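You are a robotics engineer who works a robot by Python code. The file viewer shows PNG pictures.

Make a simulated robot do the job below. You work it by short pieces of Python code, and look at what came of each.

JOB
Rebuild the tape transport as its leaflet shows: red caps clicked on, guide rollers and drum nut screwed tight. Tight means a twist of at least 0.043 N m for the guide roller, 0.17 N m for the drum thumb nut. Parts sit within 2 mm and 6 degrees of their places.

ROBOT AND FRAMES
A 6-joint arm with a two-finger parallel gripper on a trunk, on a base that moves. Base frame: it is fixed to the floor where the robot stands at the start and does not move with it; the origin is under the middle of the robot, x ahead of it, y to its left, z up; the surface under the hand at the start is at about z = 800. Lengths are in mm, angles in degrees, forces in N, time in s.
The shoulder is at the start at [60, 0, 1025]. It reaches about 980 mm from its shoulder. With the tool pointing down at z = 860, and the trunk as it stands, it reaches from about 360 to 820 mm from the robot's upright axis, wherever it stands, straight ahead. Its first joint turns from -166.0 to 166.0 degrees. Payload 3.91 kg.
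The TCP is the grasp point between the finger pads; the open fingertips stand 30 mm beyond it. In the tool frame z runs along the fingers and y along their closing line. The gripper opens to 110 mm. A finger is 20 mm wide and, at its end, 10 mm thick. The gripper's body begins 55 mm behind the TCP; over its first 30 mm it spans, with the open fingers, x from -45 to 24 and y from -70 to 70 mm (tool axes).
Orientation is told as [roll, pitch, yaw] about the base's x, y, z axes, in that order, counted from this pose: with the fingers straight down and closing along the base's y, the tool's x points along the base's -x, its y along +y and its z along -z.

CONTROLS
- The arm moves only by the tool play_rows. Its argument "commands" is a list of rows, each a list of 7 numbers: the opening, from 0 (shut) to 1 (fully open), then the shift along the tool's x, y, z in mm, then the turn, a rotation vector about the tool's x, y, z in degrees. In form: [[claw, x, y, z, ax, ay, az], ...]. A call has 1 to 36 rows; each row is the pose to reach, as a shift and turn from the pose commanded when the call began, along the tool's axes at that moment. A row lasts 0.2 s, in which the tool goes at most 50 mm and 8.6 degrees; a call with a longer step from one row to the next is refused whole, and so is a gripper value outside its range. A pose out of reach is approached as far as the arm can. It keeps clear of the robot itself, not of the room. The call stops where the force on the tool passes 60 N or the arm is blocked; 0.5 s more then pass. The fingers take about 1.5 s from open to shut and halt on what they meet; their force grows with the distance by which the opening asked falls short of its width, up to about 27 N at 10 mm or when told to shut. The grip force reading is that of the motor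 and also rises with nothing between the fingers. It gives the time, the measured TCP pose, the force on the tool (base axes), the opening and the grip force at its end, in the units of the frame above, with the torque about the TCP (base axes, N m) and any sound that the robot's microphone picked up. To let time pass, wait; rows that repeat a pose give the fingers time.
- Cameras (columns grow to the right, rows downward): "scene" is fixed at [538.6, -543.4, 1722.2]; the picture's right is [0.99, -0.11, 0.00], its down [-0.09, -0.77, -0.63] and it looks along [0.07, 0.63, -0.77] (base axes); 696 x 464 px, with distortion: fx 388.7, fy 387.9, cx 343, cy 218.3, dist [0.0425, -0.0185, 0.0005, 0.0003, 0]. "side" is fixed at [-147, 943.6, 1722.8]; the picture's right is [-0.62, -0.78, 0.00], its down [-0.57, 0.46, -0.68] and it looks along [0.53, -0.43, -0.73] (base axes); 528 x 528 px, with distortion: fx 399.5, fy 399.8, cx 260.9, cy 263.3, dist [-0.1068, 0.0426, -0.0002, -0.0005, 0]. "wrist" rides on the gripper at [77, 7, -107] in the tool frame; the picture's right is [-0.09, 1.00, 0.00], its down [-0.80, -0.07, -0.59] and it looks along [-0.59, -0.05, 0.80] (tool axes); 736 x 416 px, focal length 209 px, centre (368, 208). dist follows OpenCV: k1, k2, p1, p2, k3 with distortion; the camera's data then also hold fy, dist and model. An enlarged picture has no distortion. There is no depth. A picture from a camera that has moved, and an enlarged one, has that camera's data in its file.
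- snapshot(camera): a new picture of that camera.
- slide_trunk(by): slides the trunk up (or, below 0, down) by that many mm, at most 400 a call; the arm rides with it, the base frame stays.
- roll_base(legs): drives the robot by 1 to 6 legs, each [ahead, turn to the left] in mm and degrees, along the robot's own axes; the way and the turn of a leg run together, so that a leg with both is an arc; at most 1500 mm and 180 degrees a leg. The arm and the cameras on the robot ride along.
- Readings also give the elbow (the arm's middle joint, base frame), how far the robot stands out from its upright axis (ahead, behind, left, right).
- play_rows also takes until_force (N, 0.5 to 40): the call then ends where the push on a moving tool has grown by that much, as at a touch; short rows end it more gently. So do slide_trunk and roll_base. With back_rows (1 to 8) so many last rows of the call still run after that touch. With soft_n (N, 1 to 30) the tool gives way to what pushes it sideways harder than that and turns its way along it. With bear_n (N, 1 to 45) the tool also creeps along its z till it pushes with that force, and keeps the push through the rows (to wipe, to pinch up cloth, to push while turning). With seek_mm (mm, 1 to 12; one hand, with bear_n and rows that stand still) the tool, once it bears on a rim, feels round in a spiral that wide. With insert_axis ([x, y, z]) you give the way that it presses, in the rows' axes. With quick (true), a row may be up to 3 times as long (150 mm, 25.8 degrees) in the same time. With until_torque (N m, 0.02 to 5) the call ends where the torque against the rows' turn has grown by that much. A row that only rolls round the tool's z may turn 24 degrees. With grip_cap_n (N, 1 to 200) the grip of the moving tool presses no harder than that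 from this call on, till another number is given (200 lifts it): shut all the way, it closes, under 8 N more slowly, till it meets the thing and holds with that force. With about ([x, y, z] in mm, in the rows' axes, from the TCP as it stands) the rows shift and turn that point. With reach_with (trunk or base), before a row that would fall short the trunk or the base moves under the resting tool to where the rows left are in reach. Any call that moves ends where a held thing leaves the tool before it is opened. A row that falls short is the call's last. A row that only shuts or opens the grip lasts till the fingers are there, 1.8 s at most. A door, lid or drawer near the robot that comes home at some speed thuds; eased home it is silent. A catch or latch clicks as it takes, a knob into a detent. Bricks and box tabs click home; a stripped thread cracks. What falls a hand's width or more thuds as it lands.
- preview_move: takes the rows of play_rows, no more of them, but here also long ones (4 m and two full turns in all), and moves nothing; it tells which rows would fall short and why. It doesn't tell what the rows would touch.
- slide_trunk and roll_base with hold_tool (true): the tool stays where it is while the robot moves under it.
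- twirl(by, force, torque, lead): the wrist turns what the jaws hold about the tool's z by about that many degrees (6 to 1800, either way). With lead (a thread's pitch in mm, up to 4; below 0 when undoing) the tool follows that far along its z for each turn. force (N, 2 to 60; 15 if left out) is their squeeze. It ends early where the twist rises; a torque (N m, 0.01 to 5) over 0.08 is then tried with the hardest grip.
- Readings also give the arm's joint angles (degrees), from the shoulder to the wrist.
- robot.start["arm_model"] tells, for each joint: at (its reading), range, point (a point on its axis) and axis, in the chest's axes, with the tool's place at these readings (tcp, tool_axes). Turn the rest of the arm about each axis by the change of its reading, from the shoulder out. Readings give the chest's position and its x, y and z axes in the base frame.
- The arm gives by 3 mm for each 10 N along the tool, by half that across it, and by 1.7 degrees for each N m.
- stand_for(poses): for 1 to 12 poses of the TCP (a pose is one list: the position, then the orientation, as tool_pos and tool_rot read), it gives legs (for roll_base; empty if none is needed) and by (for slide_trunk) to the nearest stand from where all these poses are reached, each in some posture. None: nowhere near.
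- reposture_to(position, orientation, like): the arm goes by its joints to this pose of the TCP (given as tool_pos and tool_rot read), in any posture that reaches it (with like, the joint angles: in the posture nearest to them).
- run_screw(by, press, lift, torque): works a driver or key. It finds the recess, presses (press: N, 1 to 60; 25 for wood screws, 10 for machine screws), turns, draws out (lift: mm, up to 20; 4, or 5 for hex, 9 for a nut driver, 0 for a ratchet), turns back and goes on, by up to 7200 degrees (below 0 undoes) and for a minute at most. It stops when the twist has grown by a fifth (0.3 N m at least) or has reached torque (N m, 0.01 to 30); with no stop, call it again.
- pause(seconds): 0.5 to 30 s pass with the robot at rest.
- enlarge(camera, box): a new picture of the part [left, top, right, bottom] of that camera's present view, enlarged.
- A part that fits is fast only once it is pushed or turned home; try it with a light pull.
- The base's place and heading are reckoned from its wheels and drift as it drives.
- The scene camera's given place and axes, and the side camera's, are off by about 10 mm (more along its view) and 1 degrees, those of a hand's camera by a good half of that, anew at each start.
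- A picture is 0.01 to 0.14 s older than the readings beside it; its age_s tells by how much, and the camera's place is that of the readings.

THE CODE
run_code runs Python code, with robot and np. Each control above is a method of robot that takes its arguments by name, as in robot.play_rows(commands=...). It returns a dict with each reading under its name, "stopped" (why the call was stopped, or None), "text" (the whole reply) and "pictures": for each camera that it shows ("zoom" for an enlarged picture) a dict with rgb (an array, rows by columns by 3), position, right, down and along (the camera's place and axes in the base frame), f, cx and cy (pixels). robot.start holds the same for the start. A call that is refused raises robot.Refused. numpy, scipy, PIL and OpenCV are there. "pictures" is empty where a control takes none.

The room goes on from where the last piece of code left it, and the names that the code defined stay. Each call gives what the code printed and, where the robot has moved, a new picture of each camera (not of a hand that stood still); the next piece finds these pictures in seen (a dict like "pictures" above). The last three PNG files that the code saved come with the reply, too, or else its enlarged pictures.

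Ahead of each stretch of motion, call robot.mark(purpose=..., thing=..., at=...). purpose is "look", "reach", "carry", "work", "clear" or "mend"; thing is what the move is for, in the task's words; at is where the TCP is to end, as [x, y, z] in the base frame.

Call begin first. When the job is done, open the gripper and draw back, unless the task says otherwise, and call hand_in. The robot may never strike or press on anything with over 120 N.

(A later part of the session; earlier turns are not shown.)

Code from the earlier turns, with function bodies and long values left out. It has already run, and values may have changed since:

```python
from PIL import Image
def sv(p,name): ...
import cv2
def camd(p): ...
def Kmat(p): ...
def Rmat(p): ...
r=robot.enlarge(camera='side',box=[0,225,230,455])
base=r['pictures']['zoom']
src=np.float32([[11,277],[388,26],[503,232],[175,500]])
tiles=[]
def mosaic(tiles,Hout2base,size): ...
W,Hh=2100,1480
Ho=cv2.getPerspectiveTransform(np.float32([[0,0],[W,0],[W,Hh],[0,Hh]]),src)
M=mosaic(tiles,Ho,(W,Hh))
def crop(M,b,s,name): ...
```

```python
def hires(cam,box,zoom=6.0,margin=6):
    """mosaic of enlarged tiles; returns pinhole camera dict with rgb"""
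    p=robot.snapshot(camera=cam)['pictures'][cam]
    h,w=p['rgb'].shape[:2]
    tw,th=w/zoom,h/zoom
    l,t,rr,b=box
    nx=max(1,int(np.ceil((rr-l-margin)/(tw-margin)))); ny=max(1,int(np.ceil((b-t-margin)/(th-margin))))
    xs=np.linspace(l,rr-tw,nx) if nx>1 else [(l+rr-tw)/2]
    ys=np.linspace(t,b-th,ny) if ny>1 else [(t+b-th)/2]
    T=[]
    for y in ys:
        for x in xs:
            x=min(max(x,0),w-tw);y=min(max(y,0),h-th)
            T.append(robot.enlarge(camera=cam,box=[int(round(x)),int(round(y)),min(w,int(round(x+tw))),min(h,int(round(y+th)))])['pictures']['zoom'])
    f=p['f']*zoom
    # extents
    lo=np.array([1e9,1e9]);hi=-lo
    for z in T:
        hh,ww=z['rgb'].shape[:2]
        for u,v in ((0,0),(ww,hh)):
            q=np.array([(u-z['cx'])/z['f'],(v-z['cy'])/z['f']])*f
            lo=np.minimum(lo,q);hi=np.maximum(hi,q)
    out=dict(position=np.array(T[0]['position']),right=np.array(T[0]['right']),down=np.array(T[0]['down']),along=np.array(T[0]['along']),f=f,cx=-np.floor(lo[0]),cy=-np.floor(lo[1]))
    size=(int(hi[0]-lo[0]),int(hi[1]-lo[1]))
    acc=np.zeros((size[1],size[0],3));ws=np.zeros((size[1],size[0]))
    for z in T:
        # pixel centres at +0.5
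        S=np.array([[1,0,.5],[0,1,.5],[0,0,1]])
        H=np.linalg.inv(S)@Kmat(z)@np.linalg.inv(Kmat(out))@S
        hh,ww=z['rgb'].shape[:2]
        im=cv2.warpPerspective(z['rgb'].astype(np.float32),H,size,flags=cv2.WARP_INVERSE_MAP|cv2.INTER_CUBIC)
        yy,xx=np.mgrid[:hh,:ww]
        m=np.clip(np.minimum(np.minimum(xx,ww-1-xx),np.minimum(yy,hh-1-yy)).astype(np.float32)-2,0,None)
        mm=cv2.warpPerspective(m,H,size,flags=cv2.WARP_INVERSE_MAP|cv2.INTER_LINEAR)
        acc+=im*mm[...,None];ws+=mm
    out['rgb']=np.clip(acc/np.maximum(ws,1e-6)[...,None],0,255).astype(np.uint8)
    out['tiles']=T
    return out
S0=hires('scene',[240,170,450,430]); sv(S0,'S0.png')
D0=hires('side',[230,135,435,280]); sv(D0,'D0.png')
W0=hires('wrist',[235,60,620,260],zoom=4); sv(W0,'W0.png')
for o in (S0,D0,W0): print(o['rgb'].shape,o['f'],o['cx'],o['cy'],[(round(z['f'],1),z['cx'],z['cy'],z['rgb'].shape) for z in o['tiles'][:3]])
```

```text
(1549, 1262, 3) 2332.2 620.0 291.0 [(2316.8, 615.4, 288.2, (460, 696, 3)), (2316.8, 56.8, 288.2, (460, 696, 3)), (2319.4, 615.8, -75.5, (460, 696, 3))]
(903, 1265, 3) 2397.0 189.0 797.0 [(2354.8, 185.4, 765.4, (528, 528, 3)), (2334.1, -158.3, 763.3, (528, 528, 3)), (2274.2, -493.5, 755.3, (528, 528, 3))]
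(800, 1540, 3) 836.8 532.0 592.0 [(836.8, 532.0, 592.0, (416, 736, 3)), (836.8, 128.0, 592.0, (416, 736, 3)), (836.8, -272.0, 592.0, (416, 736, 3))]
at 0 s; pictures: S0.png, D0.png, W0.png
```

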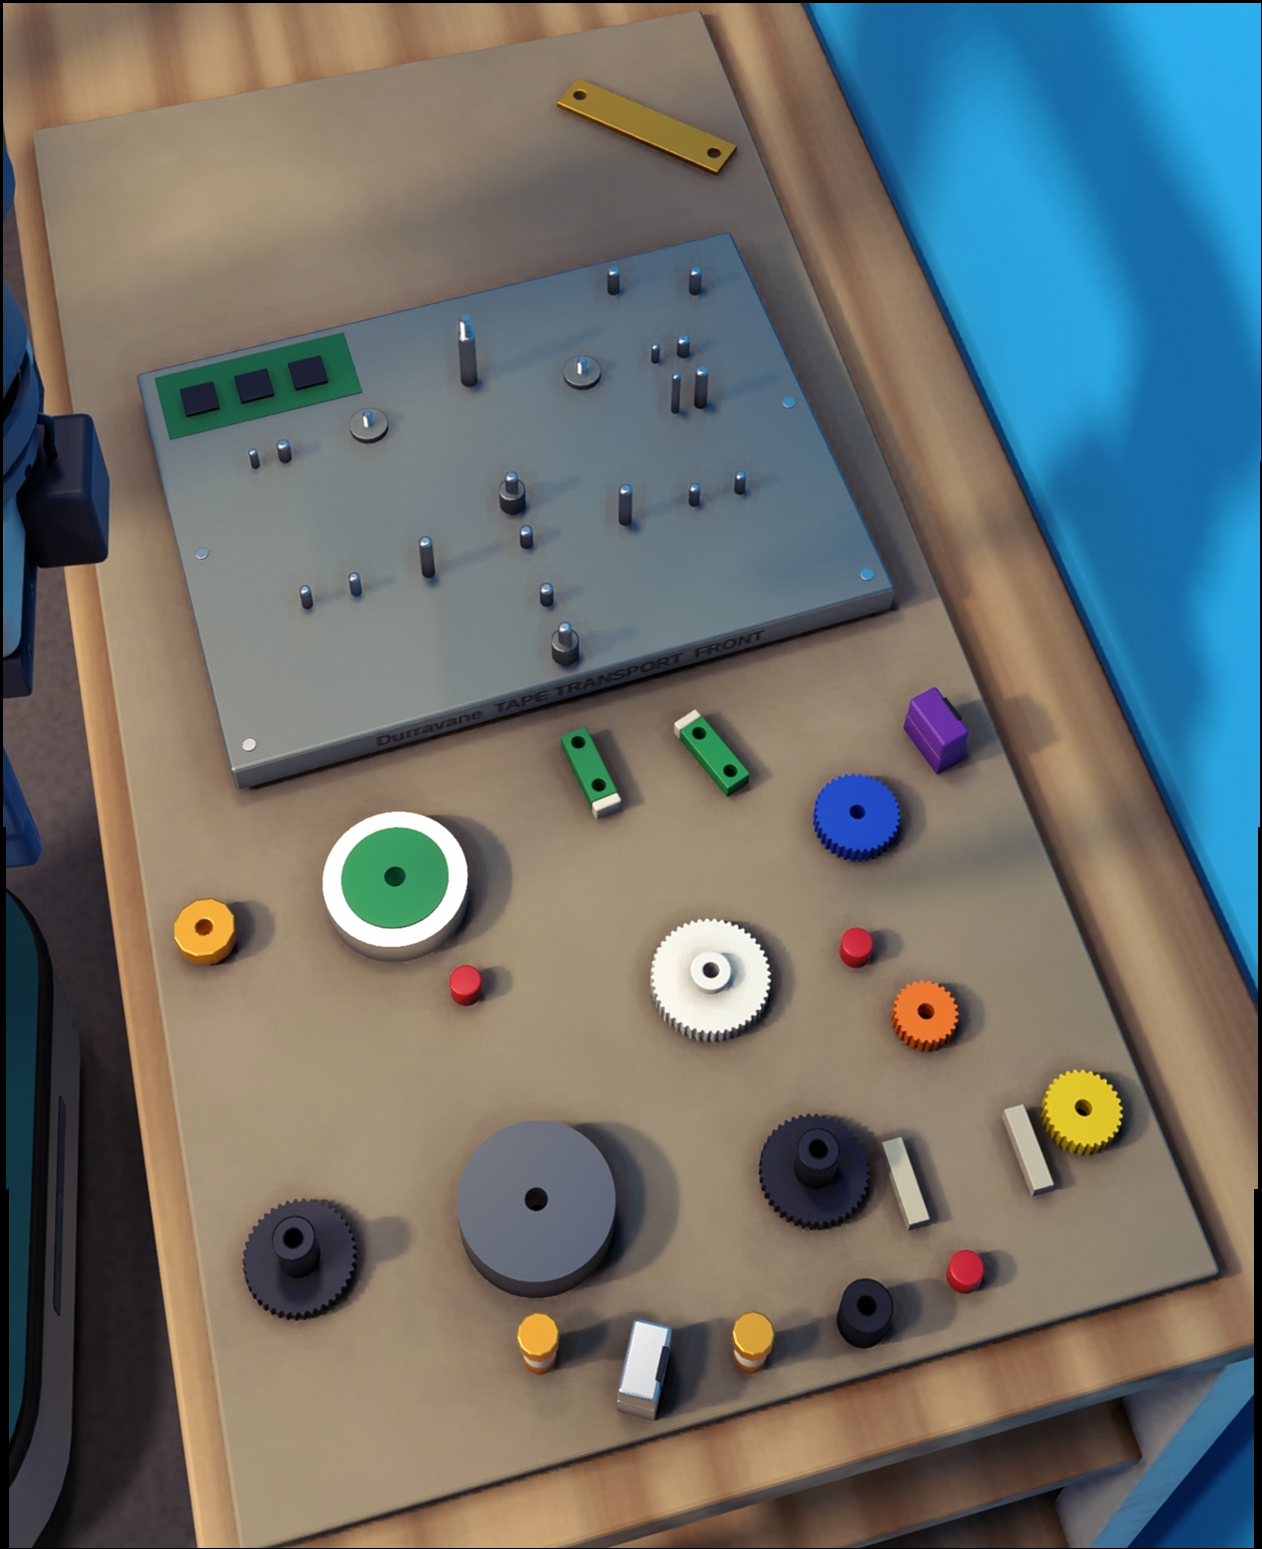

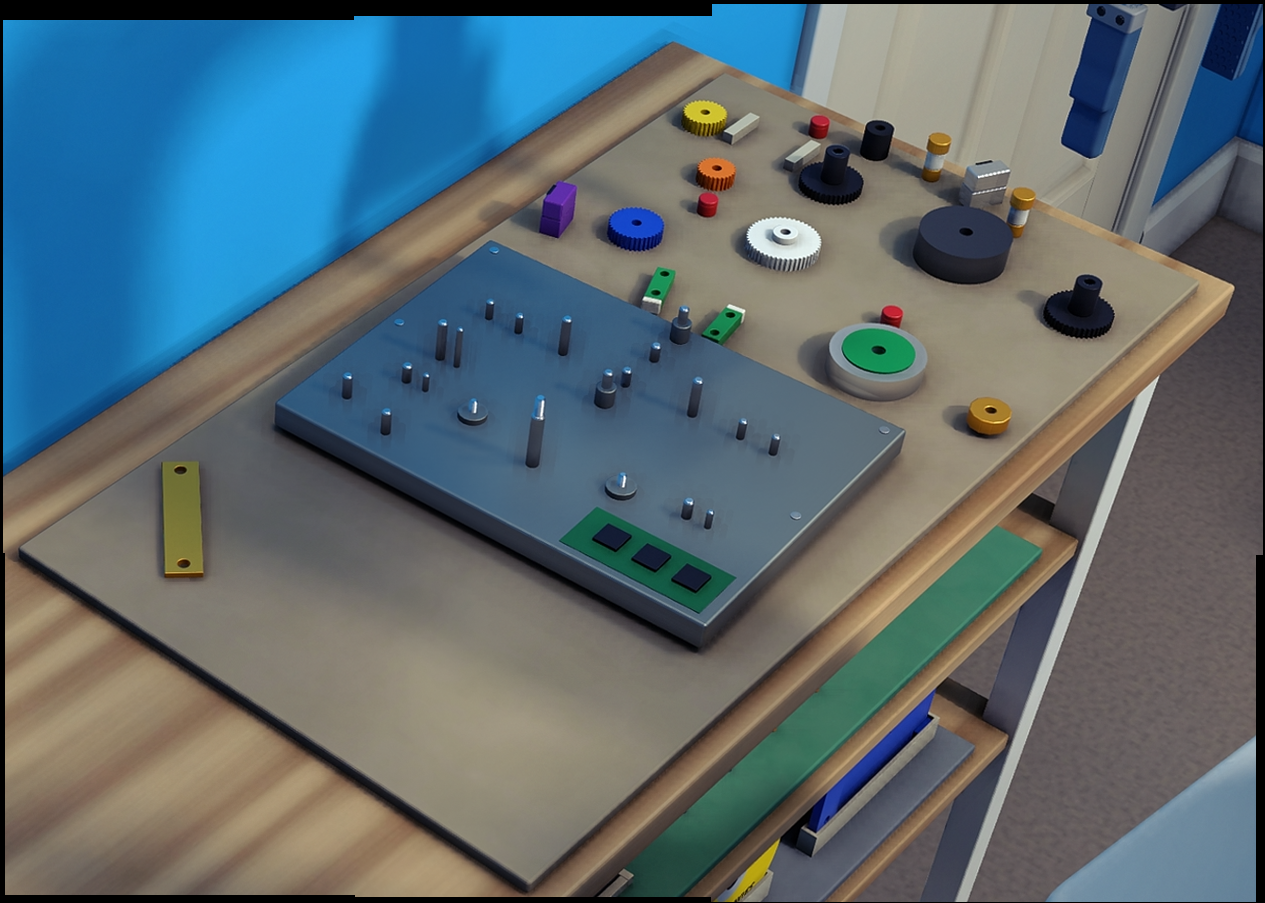

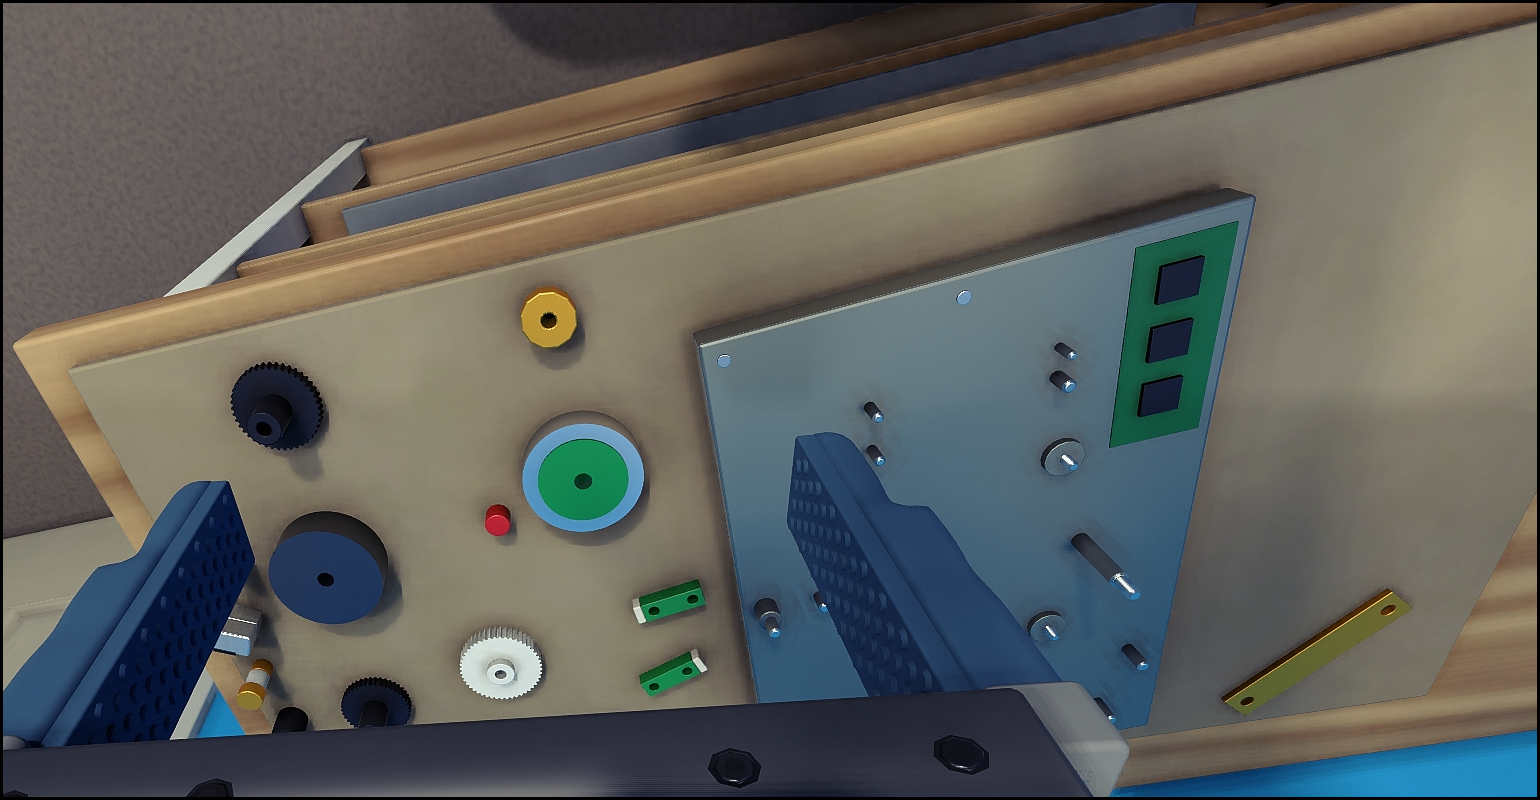

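```python
from scipy.spatial.transform import Rotation as Rot
from scipy.optimize import least_squares
np.set_printoptions(precision=2,suppress=True,linewidth=160)
obs0={
'R1':((249,744),(884,429),(724,360)),'R2':((202,553),(796,516),(964,297)),'R3':((867,574),(494,250),None),'R4':((789,402),(399,322),None),
'cBL':((138,376),(706,626),(1255,198)),'cFL':((234,771),(905,430),(698,346)),'cFR':((892,587),(491,241),None),'cBR':((730,233),(276,404),None),
'nut':((204,927),(990,410),(548,320)),'udrum':((395,876),(879,350),(583,481)),'ldrum':((536,1199),(966,232),(325,579)),
'reelA':((293,1238),(1089,280),(263,429)),'reelB':((818,1149),(837,150),None),'white':((711,970),(785,232),(500,674)),
'sh1':((580,95),(184,563),(1388,609)),'sh2':((714,153),(181,470),(1247,701)),
'blue':((857,812),(636,223),None),'orange':((926,1011),(716,168),None),'yellow':((1083,1107),(705,112),None),
'pinch':((867,1305),(879,126),None),'capA':((466,978),(891,312),(497,524)),'capB':((857,941),(708,198),None),'capC':((966,1266),(819,121),None),
'gA':((538,1333),(1023,194),None),'gB':((754,1332),(939,140),(250,698)),
'bA1':((578,742),(714,333),(692,599)),'bA2':((598,785),(728,317),(654,610)),'bB1':((699,733),(656,293),(687,671)),'bB2':((730,771),(664,275),(653,686)),
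'pcb1':((156,378),(702,613),(1238,221)),'pcb2':((344,333),(559,541),(1198,428)),'pcb3':((361,392),(598,507),(1110,447)),'pcb4':((170,439),(736,577),(1136,248)),
'matBR':((700,12),(20,552),(1428,695)),'matBL':((34,131),(527,886),None),'matFR':((1219,1270),(722,72),None),
'p_drum':((465,319),(541,398),(1134,593)),'p_gL':((368,414),(623,476),(1074,465)),'p_gR':((582,360),(473,402),(1056,636)),
'p_yel':((614,271),(386,411),(1143,664)),'p_wh':((695,270),(347,376),None),
'p_e1':((253,451),(709,513),(1072,355)),'p_e2':((283,443),(688,501),(1070,387)),
'p_a1':((655,346),(426,376),None),'p_a2':((683,339),(407,366),None),'p_cap':((676,375),(460,329),None),'p_pinch':((702,369),(443,322),None),
'p_b1':((511,475),(608,372),None),'p_or':((526,529),(627,370),None),'p_bl':((546,587),(656,345),None),'p_b2':((565,626),(684,309),(775,632)),
'p_rL':((425,540),(697,380),None),'p_rR':((626,488),(567,319),None),
'p_kL1':((305,589),(776,437),(878,417)),'p_kL2':((354,576),(742,421),(880,461)),'p_kR2':((694,487),(519,316),None),'p_kR1':((740,475),(490,302),None),
}
def proj(c,P):
    q=(np.atleast_2d(P)-c['position'])@Rmat(c).T
    return np.c_[c['cx']+c['f']*q[:,0]/q[:,2],c['cy']+c['f']*q[:,1]/q[:,2]]
def ray(c,uv):
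    d=Rmat(c).T@np.array([(uv[0]-c['cx'])/c['f'],(uv[1]-c['cy'])/c['f'],1.]);return np.array(c['position'],float),d/np.linalg.norm(d)
def onz(c,uv,z):
    o,d=ray(c,uv);return o+d*(z-o[2])/d[2]
def tri(cs,uvs):
    A=np.zeros((3,3));b=np.zeros(3)
    for c,uv in zip(cs,uvs):
        if uv is None: continue
        o,d=ray(c,uv);Q=np.eye(3)-np.outer(d,d);A+=Q;b+=Q@o
    return np.linalg.solve(A,b)
def orth(R):
    u,s,vt=np.linalg.svd(R);return u@vt
def pert(c,d):
    R=orth(Rmat(c))@Rot.from_rotvec(np.radians(d[3:6])).as_matrix().T
    o=dict(c);o['position']=np.array(c['position'])+d[:3];o['right'],o['down'],o['along']=R;return o
names=list(obs0);cs=[S0,D0,W0]
P0=np.array([tri(cs,obs0[n]) for n in names])
flat=['R1','R2','R3','R4']
def res(x):
    cc=[pert(c,x[6*i:6*i+6]) for i,c in enumerate(cs)];P=x[18:].reshape(-1,3);r=[]
    for n,p in zip(names,P):
        for c,uv in zip(cc,obs0[n]):
            if uv is not None: r+=list((proj(c,p)[0]-np.array(uv)-.5)/0.7)
    r+=list(x[:3]/10)+list(x[3:6]/1)+list(x[6:9]/10)+list(x[9:12]/1)+list(x[12:15]/4)+list(x[15:18]/.5)
    zs=np.array([P[names.index(n),2] for n in flat]);r+=list((zs-zs.mean())/0.2)
    return np.array(r)
sol=least_squares(res,np.r_[np.zeros(18),P0.ravel()],loss='soft_l1')
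print(sol.x[:18].reshape(3,6),np.sqrt(np.mean(sol.fun**2)))
PT=dict(zip(names,sol.x[18:].reshape(-1,3)))
for n in names: print(n,PT[n],round(np.hypot(*PT[n][:2])))
S0c,D0c,W0c=[pert(c,sol.x[6*i:6*i+6]) for i,c in enumerate(cs)]
```

```text
[[ 19.53 -14.79 -15.15  -0.04  -0.35  -0.5 ]
 [  0.4    2.26  -7.86   0.51   0.32  -0.1 ]
 [ -1.6    1.     2.85  -0.09   0.66   0.12]] 0.6258921604651781
R1 [465.77 -65.63 821.34] 470
R2 [446.82  32.9  821.3 ] 448
R3 [741.6  -13.13 821.33] 742
R4 [722.97  85.39 821.34] 728
cBL [417.42 138.25 820.14] 440
cFL [459.05 -76.77 819.63] 465
cFR [751.7  -20.21 819.75] 752
cBR [711.39 194.72 819.2 ] 738
nut [ 444.97 -140.97  811.08] 467
udrum [ 523.13 -129.92  815.14] 539
ldrum [ 567.69 -267.14  818.33] 627
reelA [ 478.12 -273.18  827.02] 551
reelB [ 674.62 -264.12  826.81] 724
white [ 646.28 -183.91  812.2 ] 672
sh1 [649.   314.55 802.79] 721
sh2 [714.39 264.68 802.74] 762
blue [ 717.97 -120.72  808.17] 728
orange [ 729.2  -209.27  808.21] 759
yellow [ 781.7  -254.4   808.54] 822
pinch [ 683.43 -319.21  819.2 ] 754
capA [ 548.44 -174.27  808.55] 575
capB [ 707.19 -177.53  809.18] 729
capC [ 723.99 -307.15  808.44] 786
gA [ 563.73 -316.92  827.81] 647
gB [ 640.22 -325.66  827.  ] 718
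bA1 [604.96 -73.61 807.19] 609
bA2 [611.45 -94.22 806.02] 619
bB1 [657.14 -75.51 807.4 ] 661
bB2 [667.88 -94.82 806.71] 675
pcb1 [425.72 134.41 821.44] 446
pcb2 [516.06 152.07 821.13] 538
pcb3 [522.4  114.82 821.64] 535
pcb4 [432.78  97.7  821.5 ] 444
matBR [722.69 377.03 797.51] 815
matBL [357.37 327.6  797.34] 485
matFR [ 820.17 -316.93  797.9 ] 879
p_drum [573.78 116.15 867.89] 585
p_gL [525.    94.1  831.68] 533
p_gR [627.58 114.   831.62] 638
p_yel [648.95 163.42 835.5 ] 669
p_wh [688.28 159.11 836.13] 706
p_e1 [472.06  79.   831.24] 479
p_e2 [486.    81.46 832.17] 493
p_a1 [663.28 118.38 831.46] 674
p_a2 [677.16 120.88 831.72] 688
p_cap [668.7   87.48 848.15] 674
p_pinch [681.13  89.96 847.45] 687
p_b1 [587.88  43.74 843.35] 590
p_or [592.12  21.65 831.83] 593
p_bl [598.03  -9.6  831.84] 598
p_b2 [603.43 -37.   842.65] 605
p_rL [547.23  11.72 846.2 ] 547
p_rR [637.94  28.69 846.08] 639
p_kL1 [492.93   1.03 832.76] 493
p_kL2 [514.79   5.26 832.84] 515
p_kR2 [670.15  35.01 832.56] 671
p_kR1 [691.82  38.99 832.66] 693
at 0 s; pictures: none, as the robot has not moved
```

```python
c0=np.mean([PT[n] for n in ('cBL','cFL','cFR','cBR')],0)
d=(PT['R3']-PT['R1'])+(PT['R4']-PT['R2']);th=np.arctan2(d[1],d[0]);print(c0,np.degrees(th))
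Rz=lambda a:Rot.from_euler('z',a,degrees=True).as_matrix()
for n in names:
    if n[0] in 'Rp' or n[:2] in('cB','cF'): print(n,Rz(-np.degrees(th))@(PT[n]-c0))
for poses in ([[782,-254,826,0,0,0],[445,-141,826,0,0,0],[680,290,826,0,0,30],[480,80,900,0,0,90],[782,-254,900,0,0,0]],):
    print(robot.stand_for(poses=poses))
```

```text
[584.89  59.   819.68] 10.769878174113275
R1 [-140.31 -100.18    1.66]
R2 [-140.51    0.16    1.62]
R3 [ 140.47 -100.15    1.65]
R4 [140.58   0.13   1.66]
cBL [-149.71  109.15    0.46]
cFL [-148.99 -109.86   -0.05]
cFR [ 149.07 -108.99    0.07]
cBR [149.64 109.69  -0.48]
pinch [  26.13 -389.97   -0.48]
pcb1 [-142.27  103.83    1.76]
pcb2 [-50.23 104.3    1.45]
pcb3 [-50.96  66.51   1.96]
pcb4 [-142.2    66.44    1.82]
p_drum [-0.24 58.22 48.21]
p_gL [-52.28  45.67  12.  ]
p_gR [52.22 46.06 11.94]
p_yel [82.45 90.61 15.82]
p_wh [120.28  79.02  16.45]
p_e1 [-107.11   40.73   11.56]
p_e2 [-92.95  40.55  12.49]
p_a1 [88.11 43.69 11.78]
p_a2 [102.21  43.55  12.04]
p_cap [87.66 12.31 28.46]
p_pinch [100.33  12.43  27.77]
p_b1 [  0.09 -15.55  23.67]
p_or [  0.12 -38.04  12.15]
p_bl [  0.09 -69.85  12.16]
p_b2 [  0.27 -97.77  22.97]
p_rL [-45.83 -39.42  26.52]
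p_rR [ 46.45 -39.69  26.4 ]
p_kL1 [-101.17  -39.77   13.08]
p_kL2 [-78.91 -39.7   13.16]
p_kR2 [ 79.28 -39.5   12.88]
p_kR1 [101.3  -39.64  12.98]
{'stopped': None, 'text': 'legs: [[0.0, -45.0], [106.1, 0.0], [0.0, 45.0]]\nby: 0.0', 'legs': [[0.0, -45.0], [106.1, 0.0], [0.0, 45.0]], 'by': 0.0, 'pictures': {}}
at 0 s; pictures: scene, wrist, side
```

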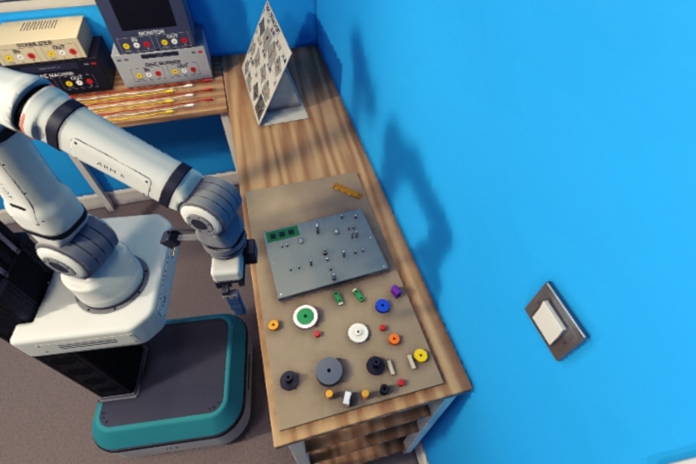

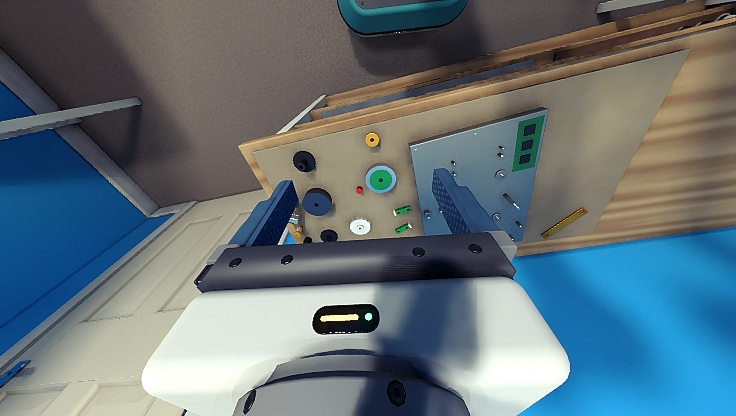

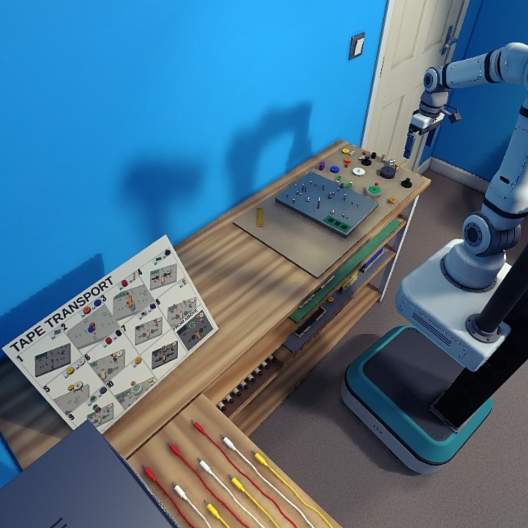

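```python
S1=hires('scene',[160,225,275,330]); sv(S1,'S1.png')
D1=hires('side',[390,85,478,173]); sv(D1,'D1.png')
W1=hires('wrist',[200,140,540,280],zoom=4); sv(W1,'W1.png')
print(S1['cx'],S1['cy'],D1['cx'],D1['cy'],W1['cx'],W1['cy'])
```

```text
1095.0 -39.0 -787.0 1124.0 672.0 272.0
at 0 s; pictures: S1.png, D1.png, W1.png
```

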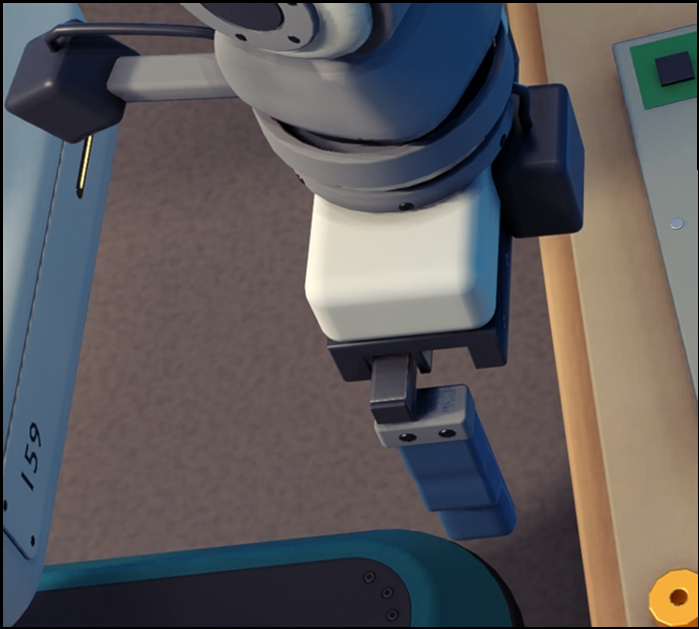

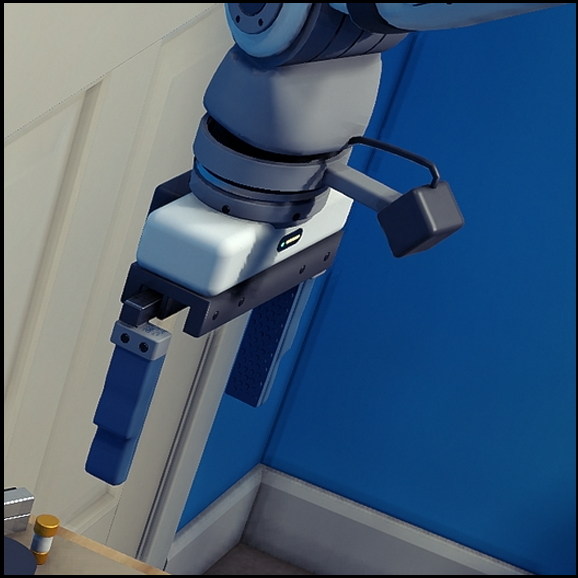

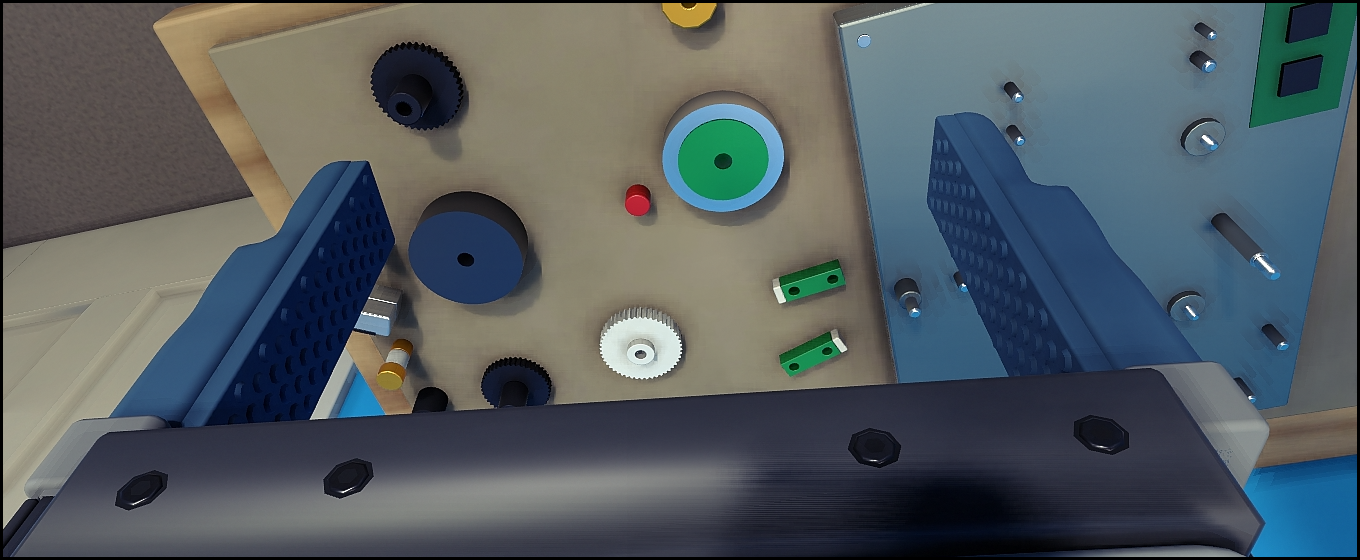

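```python
dS,dD,dW=[sol.x[6*i:6*i+6] for i in range(3)]
S2=hires('scene',[505,275,615,365]); D2=hires('side',[315,5,403,93])
im=Image.new('RGB',(S2['rgb'].shape[1]+D2['rgb'].shape[1],700)); im.paste(Image.fromarray(S2['rgb']),(0,0)); im.paste(Image.fromarray(D2['rgb']),(S2['rgb'].shape[1],0)); im.save('sw.png');print(S2['rgb'].shape)
for uv in ((805,5),(1260,1010)): print('back edge S',onz(S0c,uv,795))
for uv in ((2,473),(672,42)): print('back edge D',onz(D0c,uv,795))
for uv in ((1233,287),(640,880)): print('front edge D',onz(D0c,uv,795))
print('purple',tri([S0c,D0c],[(937,712),(561,193)]),'silver',tri([S0c,D0c],[(645,1360),(986,168)]))
S1c=pert(S1,dS);D1c=pert(D1,dD)
def ony(c,uv,y):
    o,d=ray(c,uv);return o+d*(y-o[1])/d[1]
for uv in ((583,160),(580,228),(565,87),(515,45),(505,360),(495,320)):
    print(uv,[ony(S1c,uv,y)-np.array([406.4,-146.9,1067.8]) for y in (-147-30,-147,-147+30)])
```

```text
(537, 697, 3)
back edge S [783.06 378.47 795.  ]
back edge S [ 865.9  -219.54  795.  ]
back edge D [787.22 343.22 795.  ]
back edge D [ 875.82 -323.35  795.  ]
front edge D [ 438.42 -383.34  795.  ]
front edge D [326.23 278.93 795.  ]
purple [757.07 -87.15 825.49] silver [ 601.32 -328.79  823.66]
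(583, 160) [array([ 58.72, -30.1 , 104.03]), array([51.41, -0.1 , 61.91]), array([44.09, 29.9 , 19.79])]
(580, 228) [array([ 52.47, -30.1 ,  70.66]), array([44.66, -0.1 , 25.91]), array([ 36.84,  29.9 , -18.84])]
(565, 87) [array([ 59.5 , -30.1 , 138.03]), array([52.24, -0.1 , 98.59]), array([44.98, 29.9 , 59.14])]
(515, 45) [array([ 50.03, -30.1 , 157.89]), array([ 42.02,  -0.1 , 120.  ]), array([34.02, 29.9 , 82.12])]
(505, 360) [array([ 18.33, -30.1 ,   2.04]), array([  7.84,  -0.1 , -48.11]), array([ -2.66,  29.9 , -98.26])]
(495, 320) [array([ 19.79, -30.1 ,  25.76]), array([  9.41,  -0.1 , -22.52]), array([ -0.97,  29.9 , -70.8 ])]
at 0 s; pictures: sw.png
```

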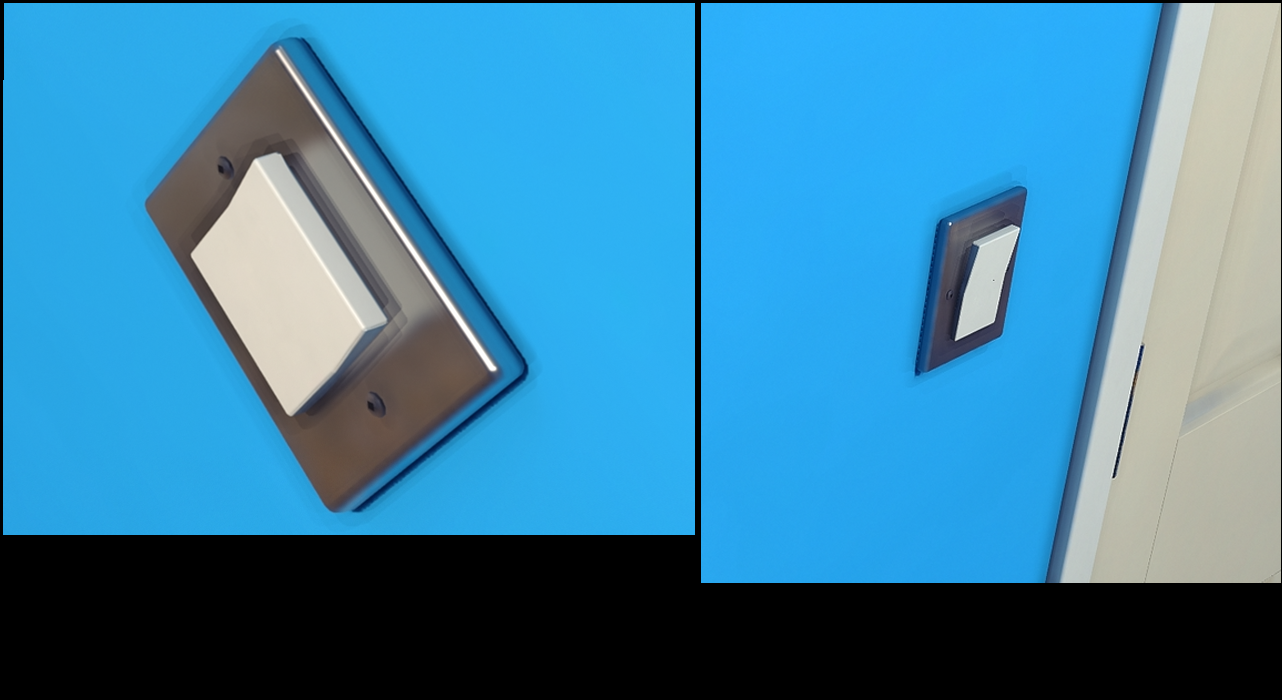

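```python
S2c=pert(S2,dS);D2c=pert(D2,dD)
print('screw',tri([S2c,D2c],[(224,167),(253,296)]),'corner',tri([S2c,D2c],[(279,48),(253,224)]),tri([S2c,D2c],[(496,371),(328,190)]))
def Rtool(rot):
    return Rot.from_euler('xyz',rot,degrees=True).as_matrix()@np.diag([-1.,1,-1])
st=robot.start;p0=np.array(st['tool_pos']);R0=Rtool(st['tool_rot'])
tips=np.array([[10,-55,30],[-10,-55,30],[10,55,30],[-10,55,30],[10,-65,30],[-10,-65,30],[10,65,30],[-10,65,30]])
Tw=p0+tips@R0.T
for nm,c,cc in (('S',S1,S1c),('D',D1,D1c),('W',W1,pert(W1,dW))):
    print(nm,proj(c,Tw).round(0).tolist());print(proj(cc,Tw).round(0).tolist())
print(R0.T@(W0['position']-p0), Rmat(W0)@R0)
```

```text
screw [ 878.39 -324.91 1183.06] corner [ 879.37 -315.4  1224.58] [ 890.69 -396.27 1224.65]
S [[524.0, 546.0], [588.0, 539.0], [538.0, 250.0], [596.0, 245.0], [522.0, 576.0], [587.0, 569.0], [539.0, 226.0], [597.0, 221.0]]
[[429.0, 491.0], [494.0, 484.0], [449.0, 198.0], [508.0, 192.0], [427.0, 520.0], [493.0, 513.0], [450.0, 174.0], [509.0, 168.0]]
D [[254.0, 441.0], [222.0, 426.0], [126.0, 513.0], [94.0, 496.0], [265.0, 435.0], [233.0, 420.0], [114.0, 519.0], [82.0, 503.0]]
[[266.0, 397.0], [234.0, 381.0], [138.0, 469.0], [105.0, 452.0], [277.0, 391.0], [245.0, 375.0], [125.0, 476.0], [93.0, 459.0]]
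W [[356.0, 149.0], [388.0, 239.0], [967.0, 101.0], [954.0, 198.0], [303.0, 153.0], [338.0, 243.0], [1024.0, 97.0], [1007.0, 194.0]]
[[360.0, 159.0], [390.0, 247.0], [956.0, 114.0], [944.0, 208.0], [308.0, 163.0], [342.0, 250.0], [1012.0, 110.0], [997.0, 205.0]]
[  77.62    8.86 -106.4 ] [[-0.09  1.    0.  ]
 [-0.8  -0.07 -0.59]
 [-0.59 -0.05  0.8 ]]
at 0 s; pictures: none, as the robot has not moved
```

```python
def Ryaw(y): return Rtool([0,0,y])
def relrow(g,p,R,pc,Rc):
    return [float(g)]+list(map(float,Rc.T@(np.array(p,float)-pc)))+list(map(float,np.degrees(Rot.from_matrix(Rc.T@R).as_rotvec())))
for nm,p,y in (('yellow',(787,-252,829),-79),('yellowup',(787,-252,900),-79),('capC',(729,-305,829),-79),('purple',(762,-85,836),10),('strip',(686,292,829),-37),('nut',(450,-140,829),0),('e',(483,82,855),10)):
    print(nm,robot.preview_move(commands=[relrow(1,p,Ryaw(y),p0,R0)])['text'])
```

```text
yellow every row is in reach
yellowup every row is in reach
capC every row is in reach
purple every row is in reach
strip every row is in reach
nut every row is in reach
e every row is in reach
at 0 s; pictures: scene, wrist, side
```

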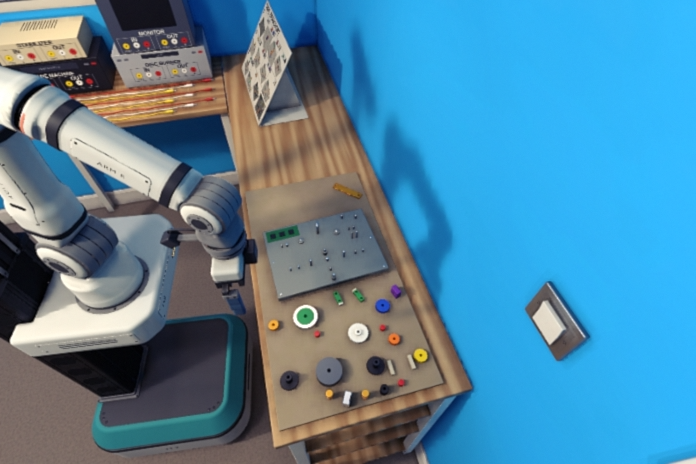

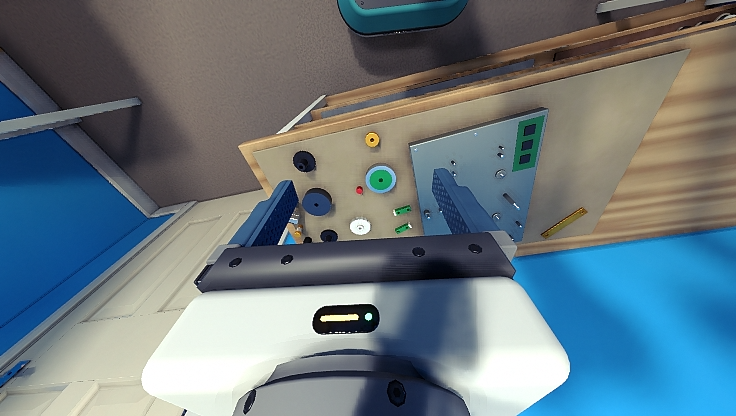

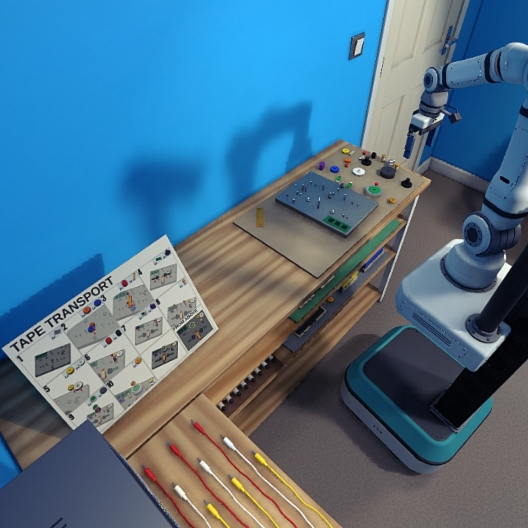

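```python
for x in (790,795,800,810):
    for z in (829,880):
        print(x,z,robot.preview_move(commands=[relrow(1,(x,-252,z),Ryaw(-79),p0,R0)])['text'])
def topview(c,z,box,s=4):
    x0,y0,x1,y1=box
    xs=np.arange(x0,x1,1/s)+.5/s;ys=np.arange(y1,y0,-1/s)-.5/s
    X,Y=np.meshgrid(xs,ys);uv=proj(c,np.c_[X.ravel(),Y.ravel(),np.full(X.size,z)])-.5
    return cv2.remap(c['rgb'],uv[:,0].reshape(X.shape).astype(np.float32),uv[:,1].reshape(X.shape).astype(np.float32),cv2.INTER_CUBIC)
T=topview(S0c,808.3,(410,-360,830,-40),4)
for x in range(420,830,20): cv2.line(T,((x-410)*4,0),((x-410)*4,8),(255,255,255),1); cv2.putText(T,str(x),((x-410)*4-14,22),0,.4,(255,255,255))
for y in range(-340,-40,20): cv2.line(T,(0,(-40-y)*4),(8,(-40-y)*4),(255,255,255),1); cv2.putText(T,str(y),(10,(-40-y)*4+4),0,.4,(255,255,255))
Image.fromarray(T).save('top.png')
```

```text
790 829 every row is in reach
790 880 every row is in reach
795 829 would fall short: row 1 (row 1: the arm is stretched; short by 5.0 mm and 1.0 degrees; no clear posture reaches the last pose from here; it does with the base 100.0 mm ahead and 0.0 to the left; it does with the tool turned by [6.0, -29.0, 0.0] degrees about the base axes; with reach_with the robot looks for a place from which the rows are in reach)
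795 880 would fall short: row 1 (row 1: the arm is stretched; short by 7.0 mm and 1.0 degrees; no clear posture reaches the last pose from here; it does with the base 100.0 mm ahead and 0.0 to the left; it does with the tool turned by [6.0, -29.0, 0.0] degrees about the base axes; with reach_with the robot looks for a place from which the rows are in reach)
800 829 would fall short: row 1 (row 1: the arm is stretched; short by 10.0 mm and 1.0 degrees; no clear posture reaches the last pose from here; it does with the base 100.0 mm ahead and 0.0 to the left; it does with the tool turned by [6.0, -29.0, 0.0] degrees about the base axes; with reach_with the robot looks for a place from which the rows are in reach)
800 880 would fall short: row 1 (row 1: the arm is stretched; short by 13.0 mm and 2.0 degrees; no clear posture reaches the last pose from here; it does with the base 100.0 mm ahead and 0.0 to the left; it does with the tool turned by [6.0, -29.0, 0.0] degrees about the base axes; with reach_with the robot looks for a place from which the rows are in reach)
810 829 would fall short: row 1 (row 1: the arm is stretched; short by 21.0 mm and 3.0 degrees; no clear posture reaches the last pose from here; it does with the base 100.0 mm ahead and 0.0 to the left; it does with the tool turned by [6.0, -29.0, 0.0] degrees about the base axes; with reach_with the robot looks for a place from which the rows are in reach)
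810 880 would fall short: row 1 (row 1: the arm is stretched; short by 23.0 mm and 4.0 degrees; no clear posture reaches the last pose from here; it does with the base 100.0 mm ahead and 0.0 to the left; it does with the tool turned by [6.0, -29.0, 0.0] degrees about the base axes; with reach_with the robot looks for a place from which the rows are in reach)
at 0 s; pictures: scene, wrist, side, top.png
```

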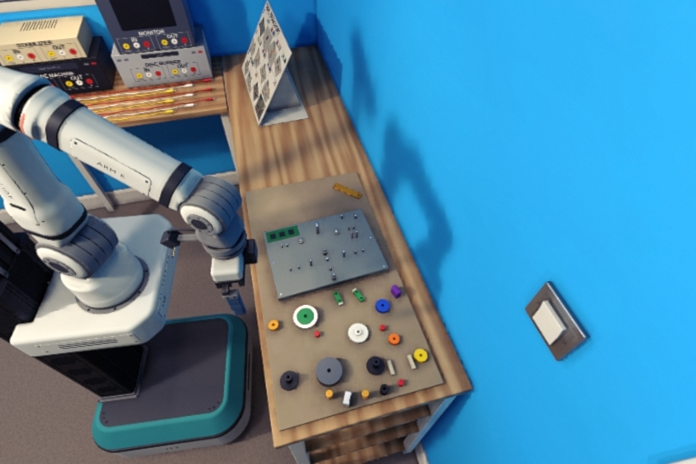

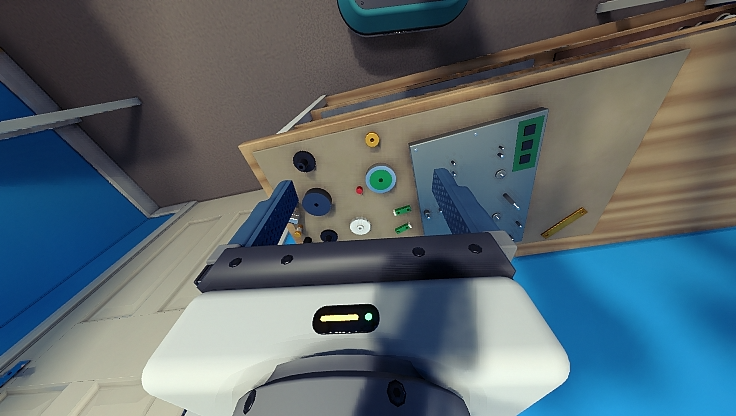

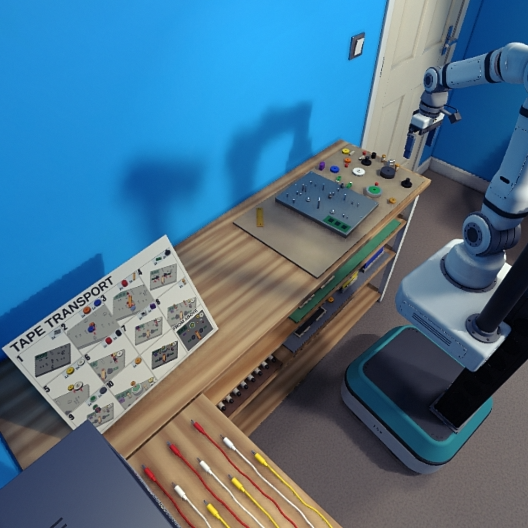

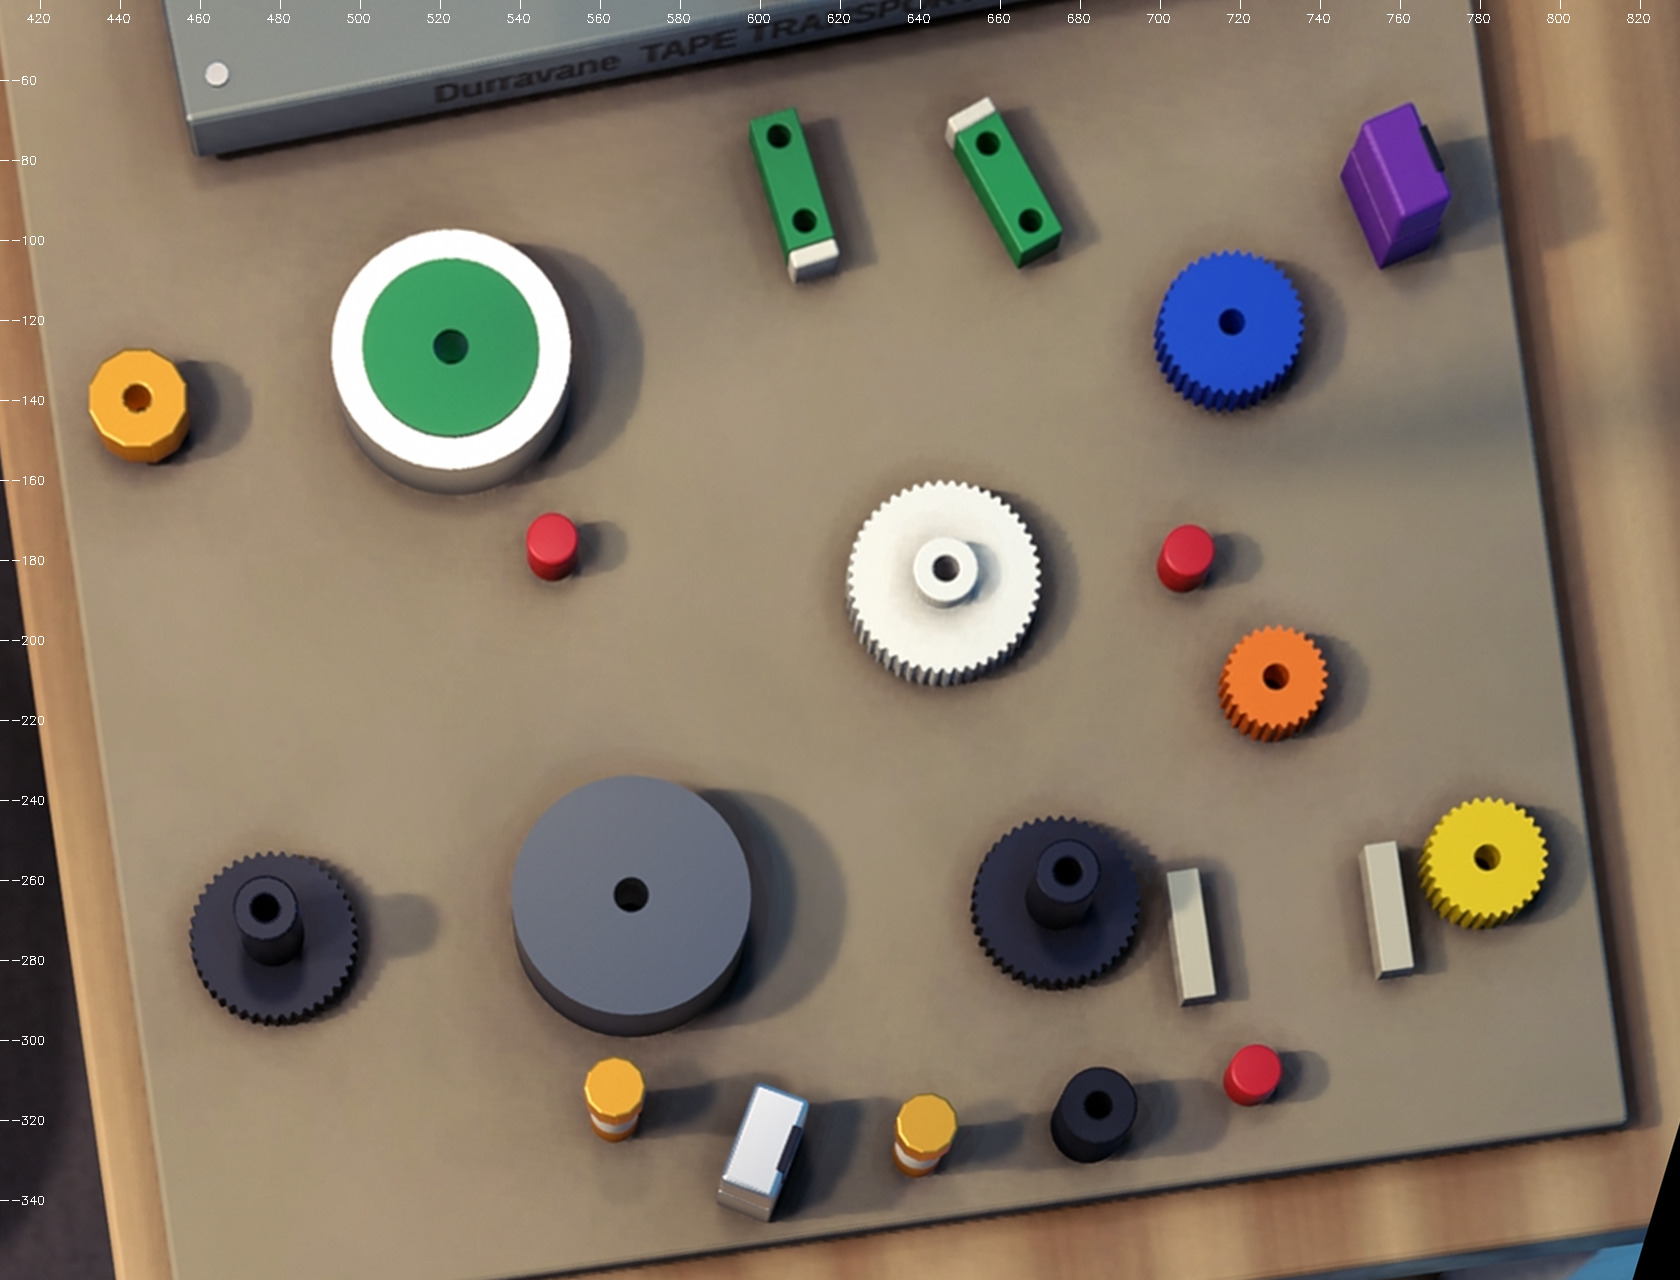

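```python
class St: pass
C=St(); C.p=np.array(robot.start['tool_pos'],float); C.yaw=0.0; C.g=110.0; C.last=robot.start; C.log=[]
def show(r,extra=''):
    print(extra,'t',r['clock'],'pos',r['tool_pos'],'rot',r['tool_rot'],'cmd',C.p.round(2),round(C.yaw,1),'F',r['wrist_force'],'T',r['wrist_torque'],'w',r['gripper_width'],r['gripper_force'],'stop:',r['stopped'])
    for l in r['text'].split('\n'):
        if not any(l.startswith(k) for k in ('clock','tool_','wrist_','gripper_','joint','elbow','trunk','robot x','stands','chest')) and l.strip(): print('   >',l)
def plan(way,v=42.,w=8.0,blend=25.,acc=3):
    """way: list of (x,y,z,yaw,opening mm); rounded corners, eased ends"""
    Q=np.array([[*C.p,C.yaw,C.g]]+[list(q) for q in way],float)
    sc=np.array([1/v,1/v,1/v,1/w,1/14.])
    def L(a,b):
        d=(b-a)*sc;return max(np.linalg.norm(d[:3]),abs(d[3]),abs(d[4])*.7,1e-6)
    pts=[Q[0]]
    for i in range(1,len(Q)-1):
        la=np.linalg.norm(Q[i,:3]-Q[i-1,:3]);lb=np.linalg.norm(Q[i+1,:3]-Q[i,:3])
        fa=min(.5,blend/max(la,1e-6));fb=min(.5,blend/max(lb,1e-6))
        a=Q[i]+(Q[i-1]-Q[i])*fa;b=Q[i]+(Q[i+1]-Q[i])*fb
        for t in np.linspace(0,1,12): pts.append((1-t)**2*a+2*t*(1-t)*Q[i]+t*t*b)
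    pts.append(Q[-1]);pts=np.array(pts)
    s=np.r_[0,np.cumsum([L(pts[i],pts[i+1]) for i in range(len(pts)-1)])]
    n=1
    while True:
        k=np.arange(n)+.5;vel=np.minimum(1,np.minimum(k,n-k)/acc*1.15)
        if vel.sum()>=s[-1]: break
        n+=1
    ss=np.cumsum(vel)/vel.sum()*s[-1]
    return np.array([np.interp(ss,s,pts[:,j]) for j in range(5)]).T
def play(Q,**kw):
    r=None
    for i in range(0,len(Q),36):
        q=Q[i:i+36];Rc=Ryaw(C.yaw)
        rows=[[float(np.clip(a[4]/110,0,1))]+[float(b) for b in Rc.T@(a[:3]-C.p)]+[0.,0.,float(-(a[3]-C.yaw))] for a in q]
        r=robot.play_rows(commands=rows,**kw)
        C.p=q[-1,:3].copy();C.yaw=float(q[-1,3]);C.g=float(q[-1,4]);C.last=r
        C.log.append((C.p.copy(),C.yaw,r['tool_pos'],r['tool_rot'],r['stopped']))
        if r['stopped']: break
    return r
def go(way,v=42.,w=8.,blend=25.,acc=3,**kw):
    r=play(plan(way,v,w,blend,acc),**kw);show(r);return r
robot.mark(purpose='reach',thing='orange gear',at=[723,-208,834])
r=go([(723,-208,935,-79,40)])
print(r['joint angles'],r['chest position'],r['robot x, y, heading'],r['pictures'].keys())
```

```text
t 3.1 pos [722.3, -208.0, 933.2] rot [0.2, 0.0, -79.0] cmd [ 723. -208.  935.] -79.0 F [-1.4, -0.1, 0.2] T [-0.02, -0.02, -0.03] w 40.7 0.0 stop: None
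[17.4, 51.6, 0.0, 60.5, 0.0, 67.8, 61.6] [1.0, 0.4, 1024.1] [-2.4, 0.9, -0.2] dict_keys([])
at 3 s; pictures: scene, wrist, side
```

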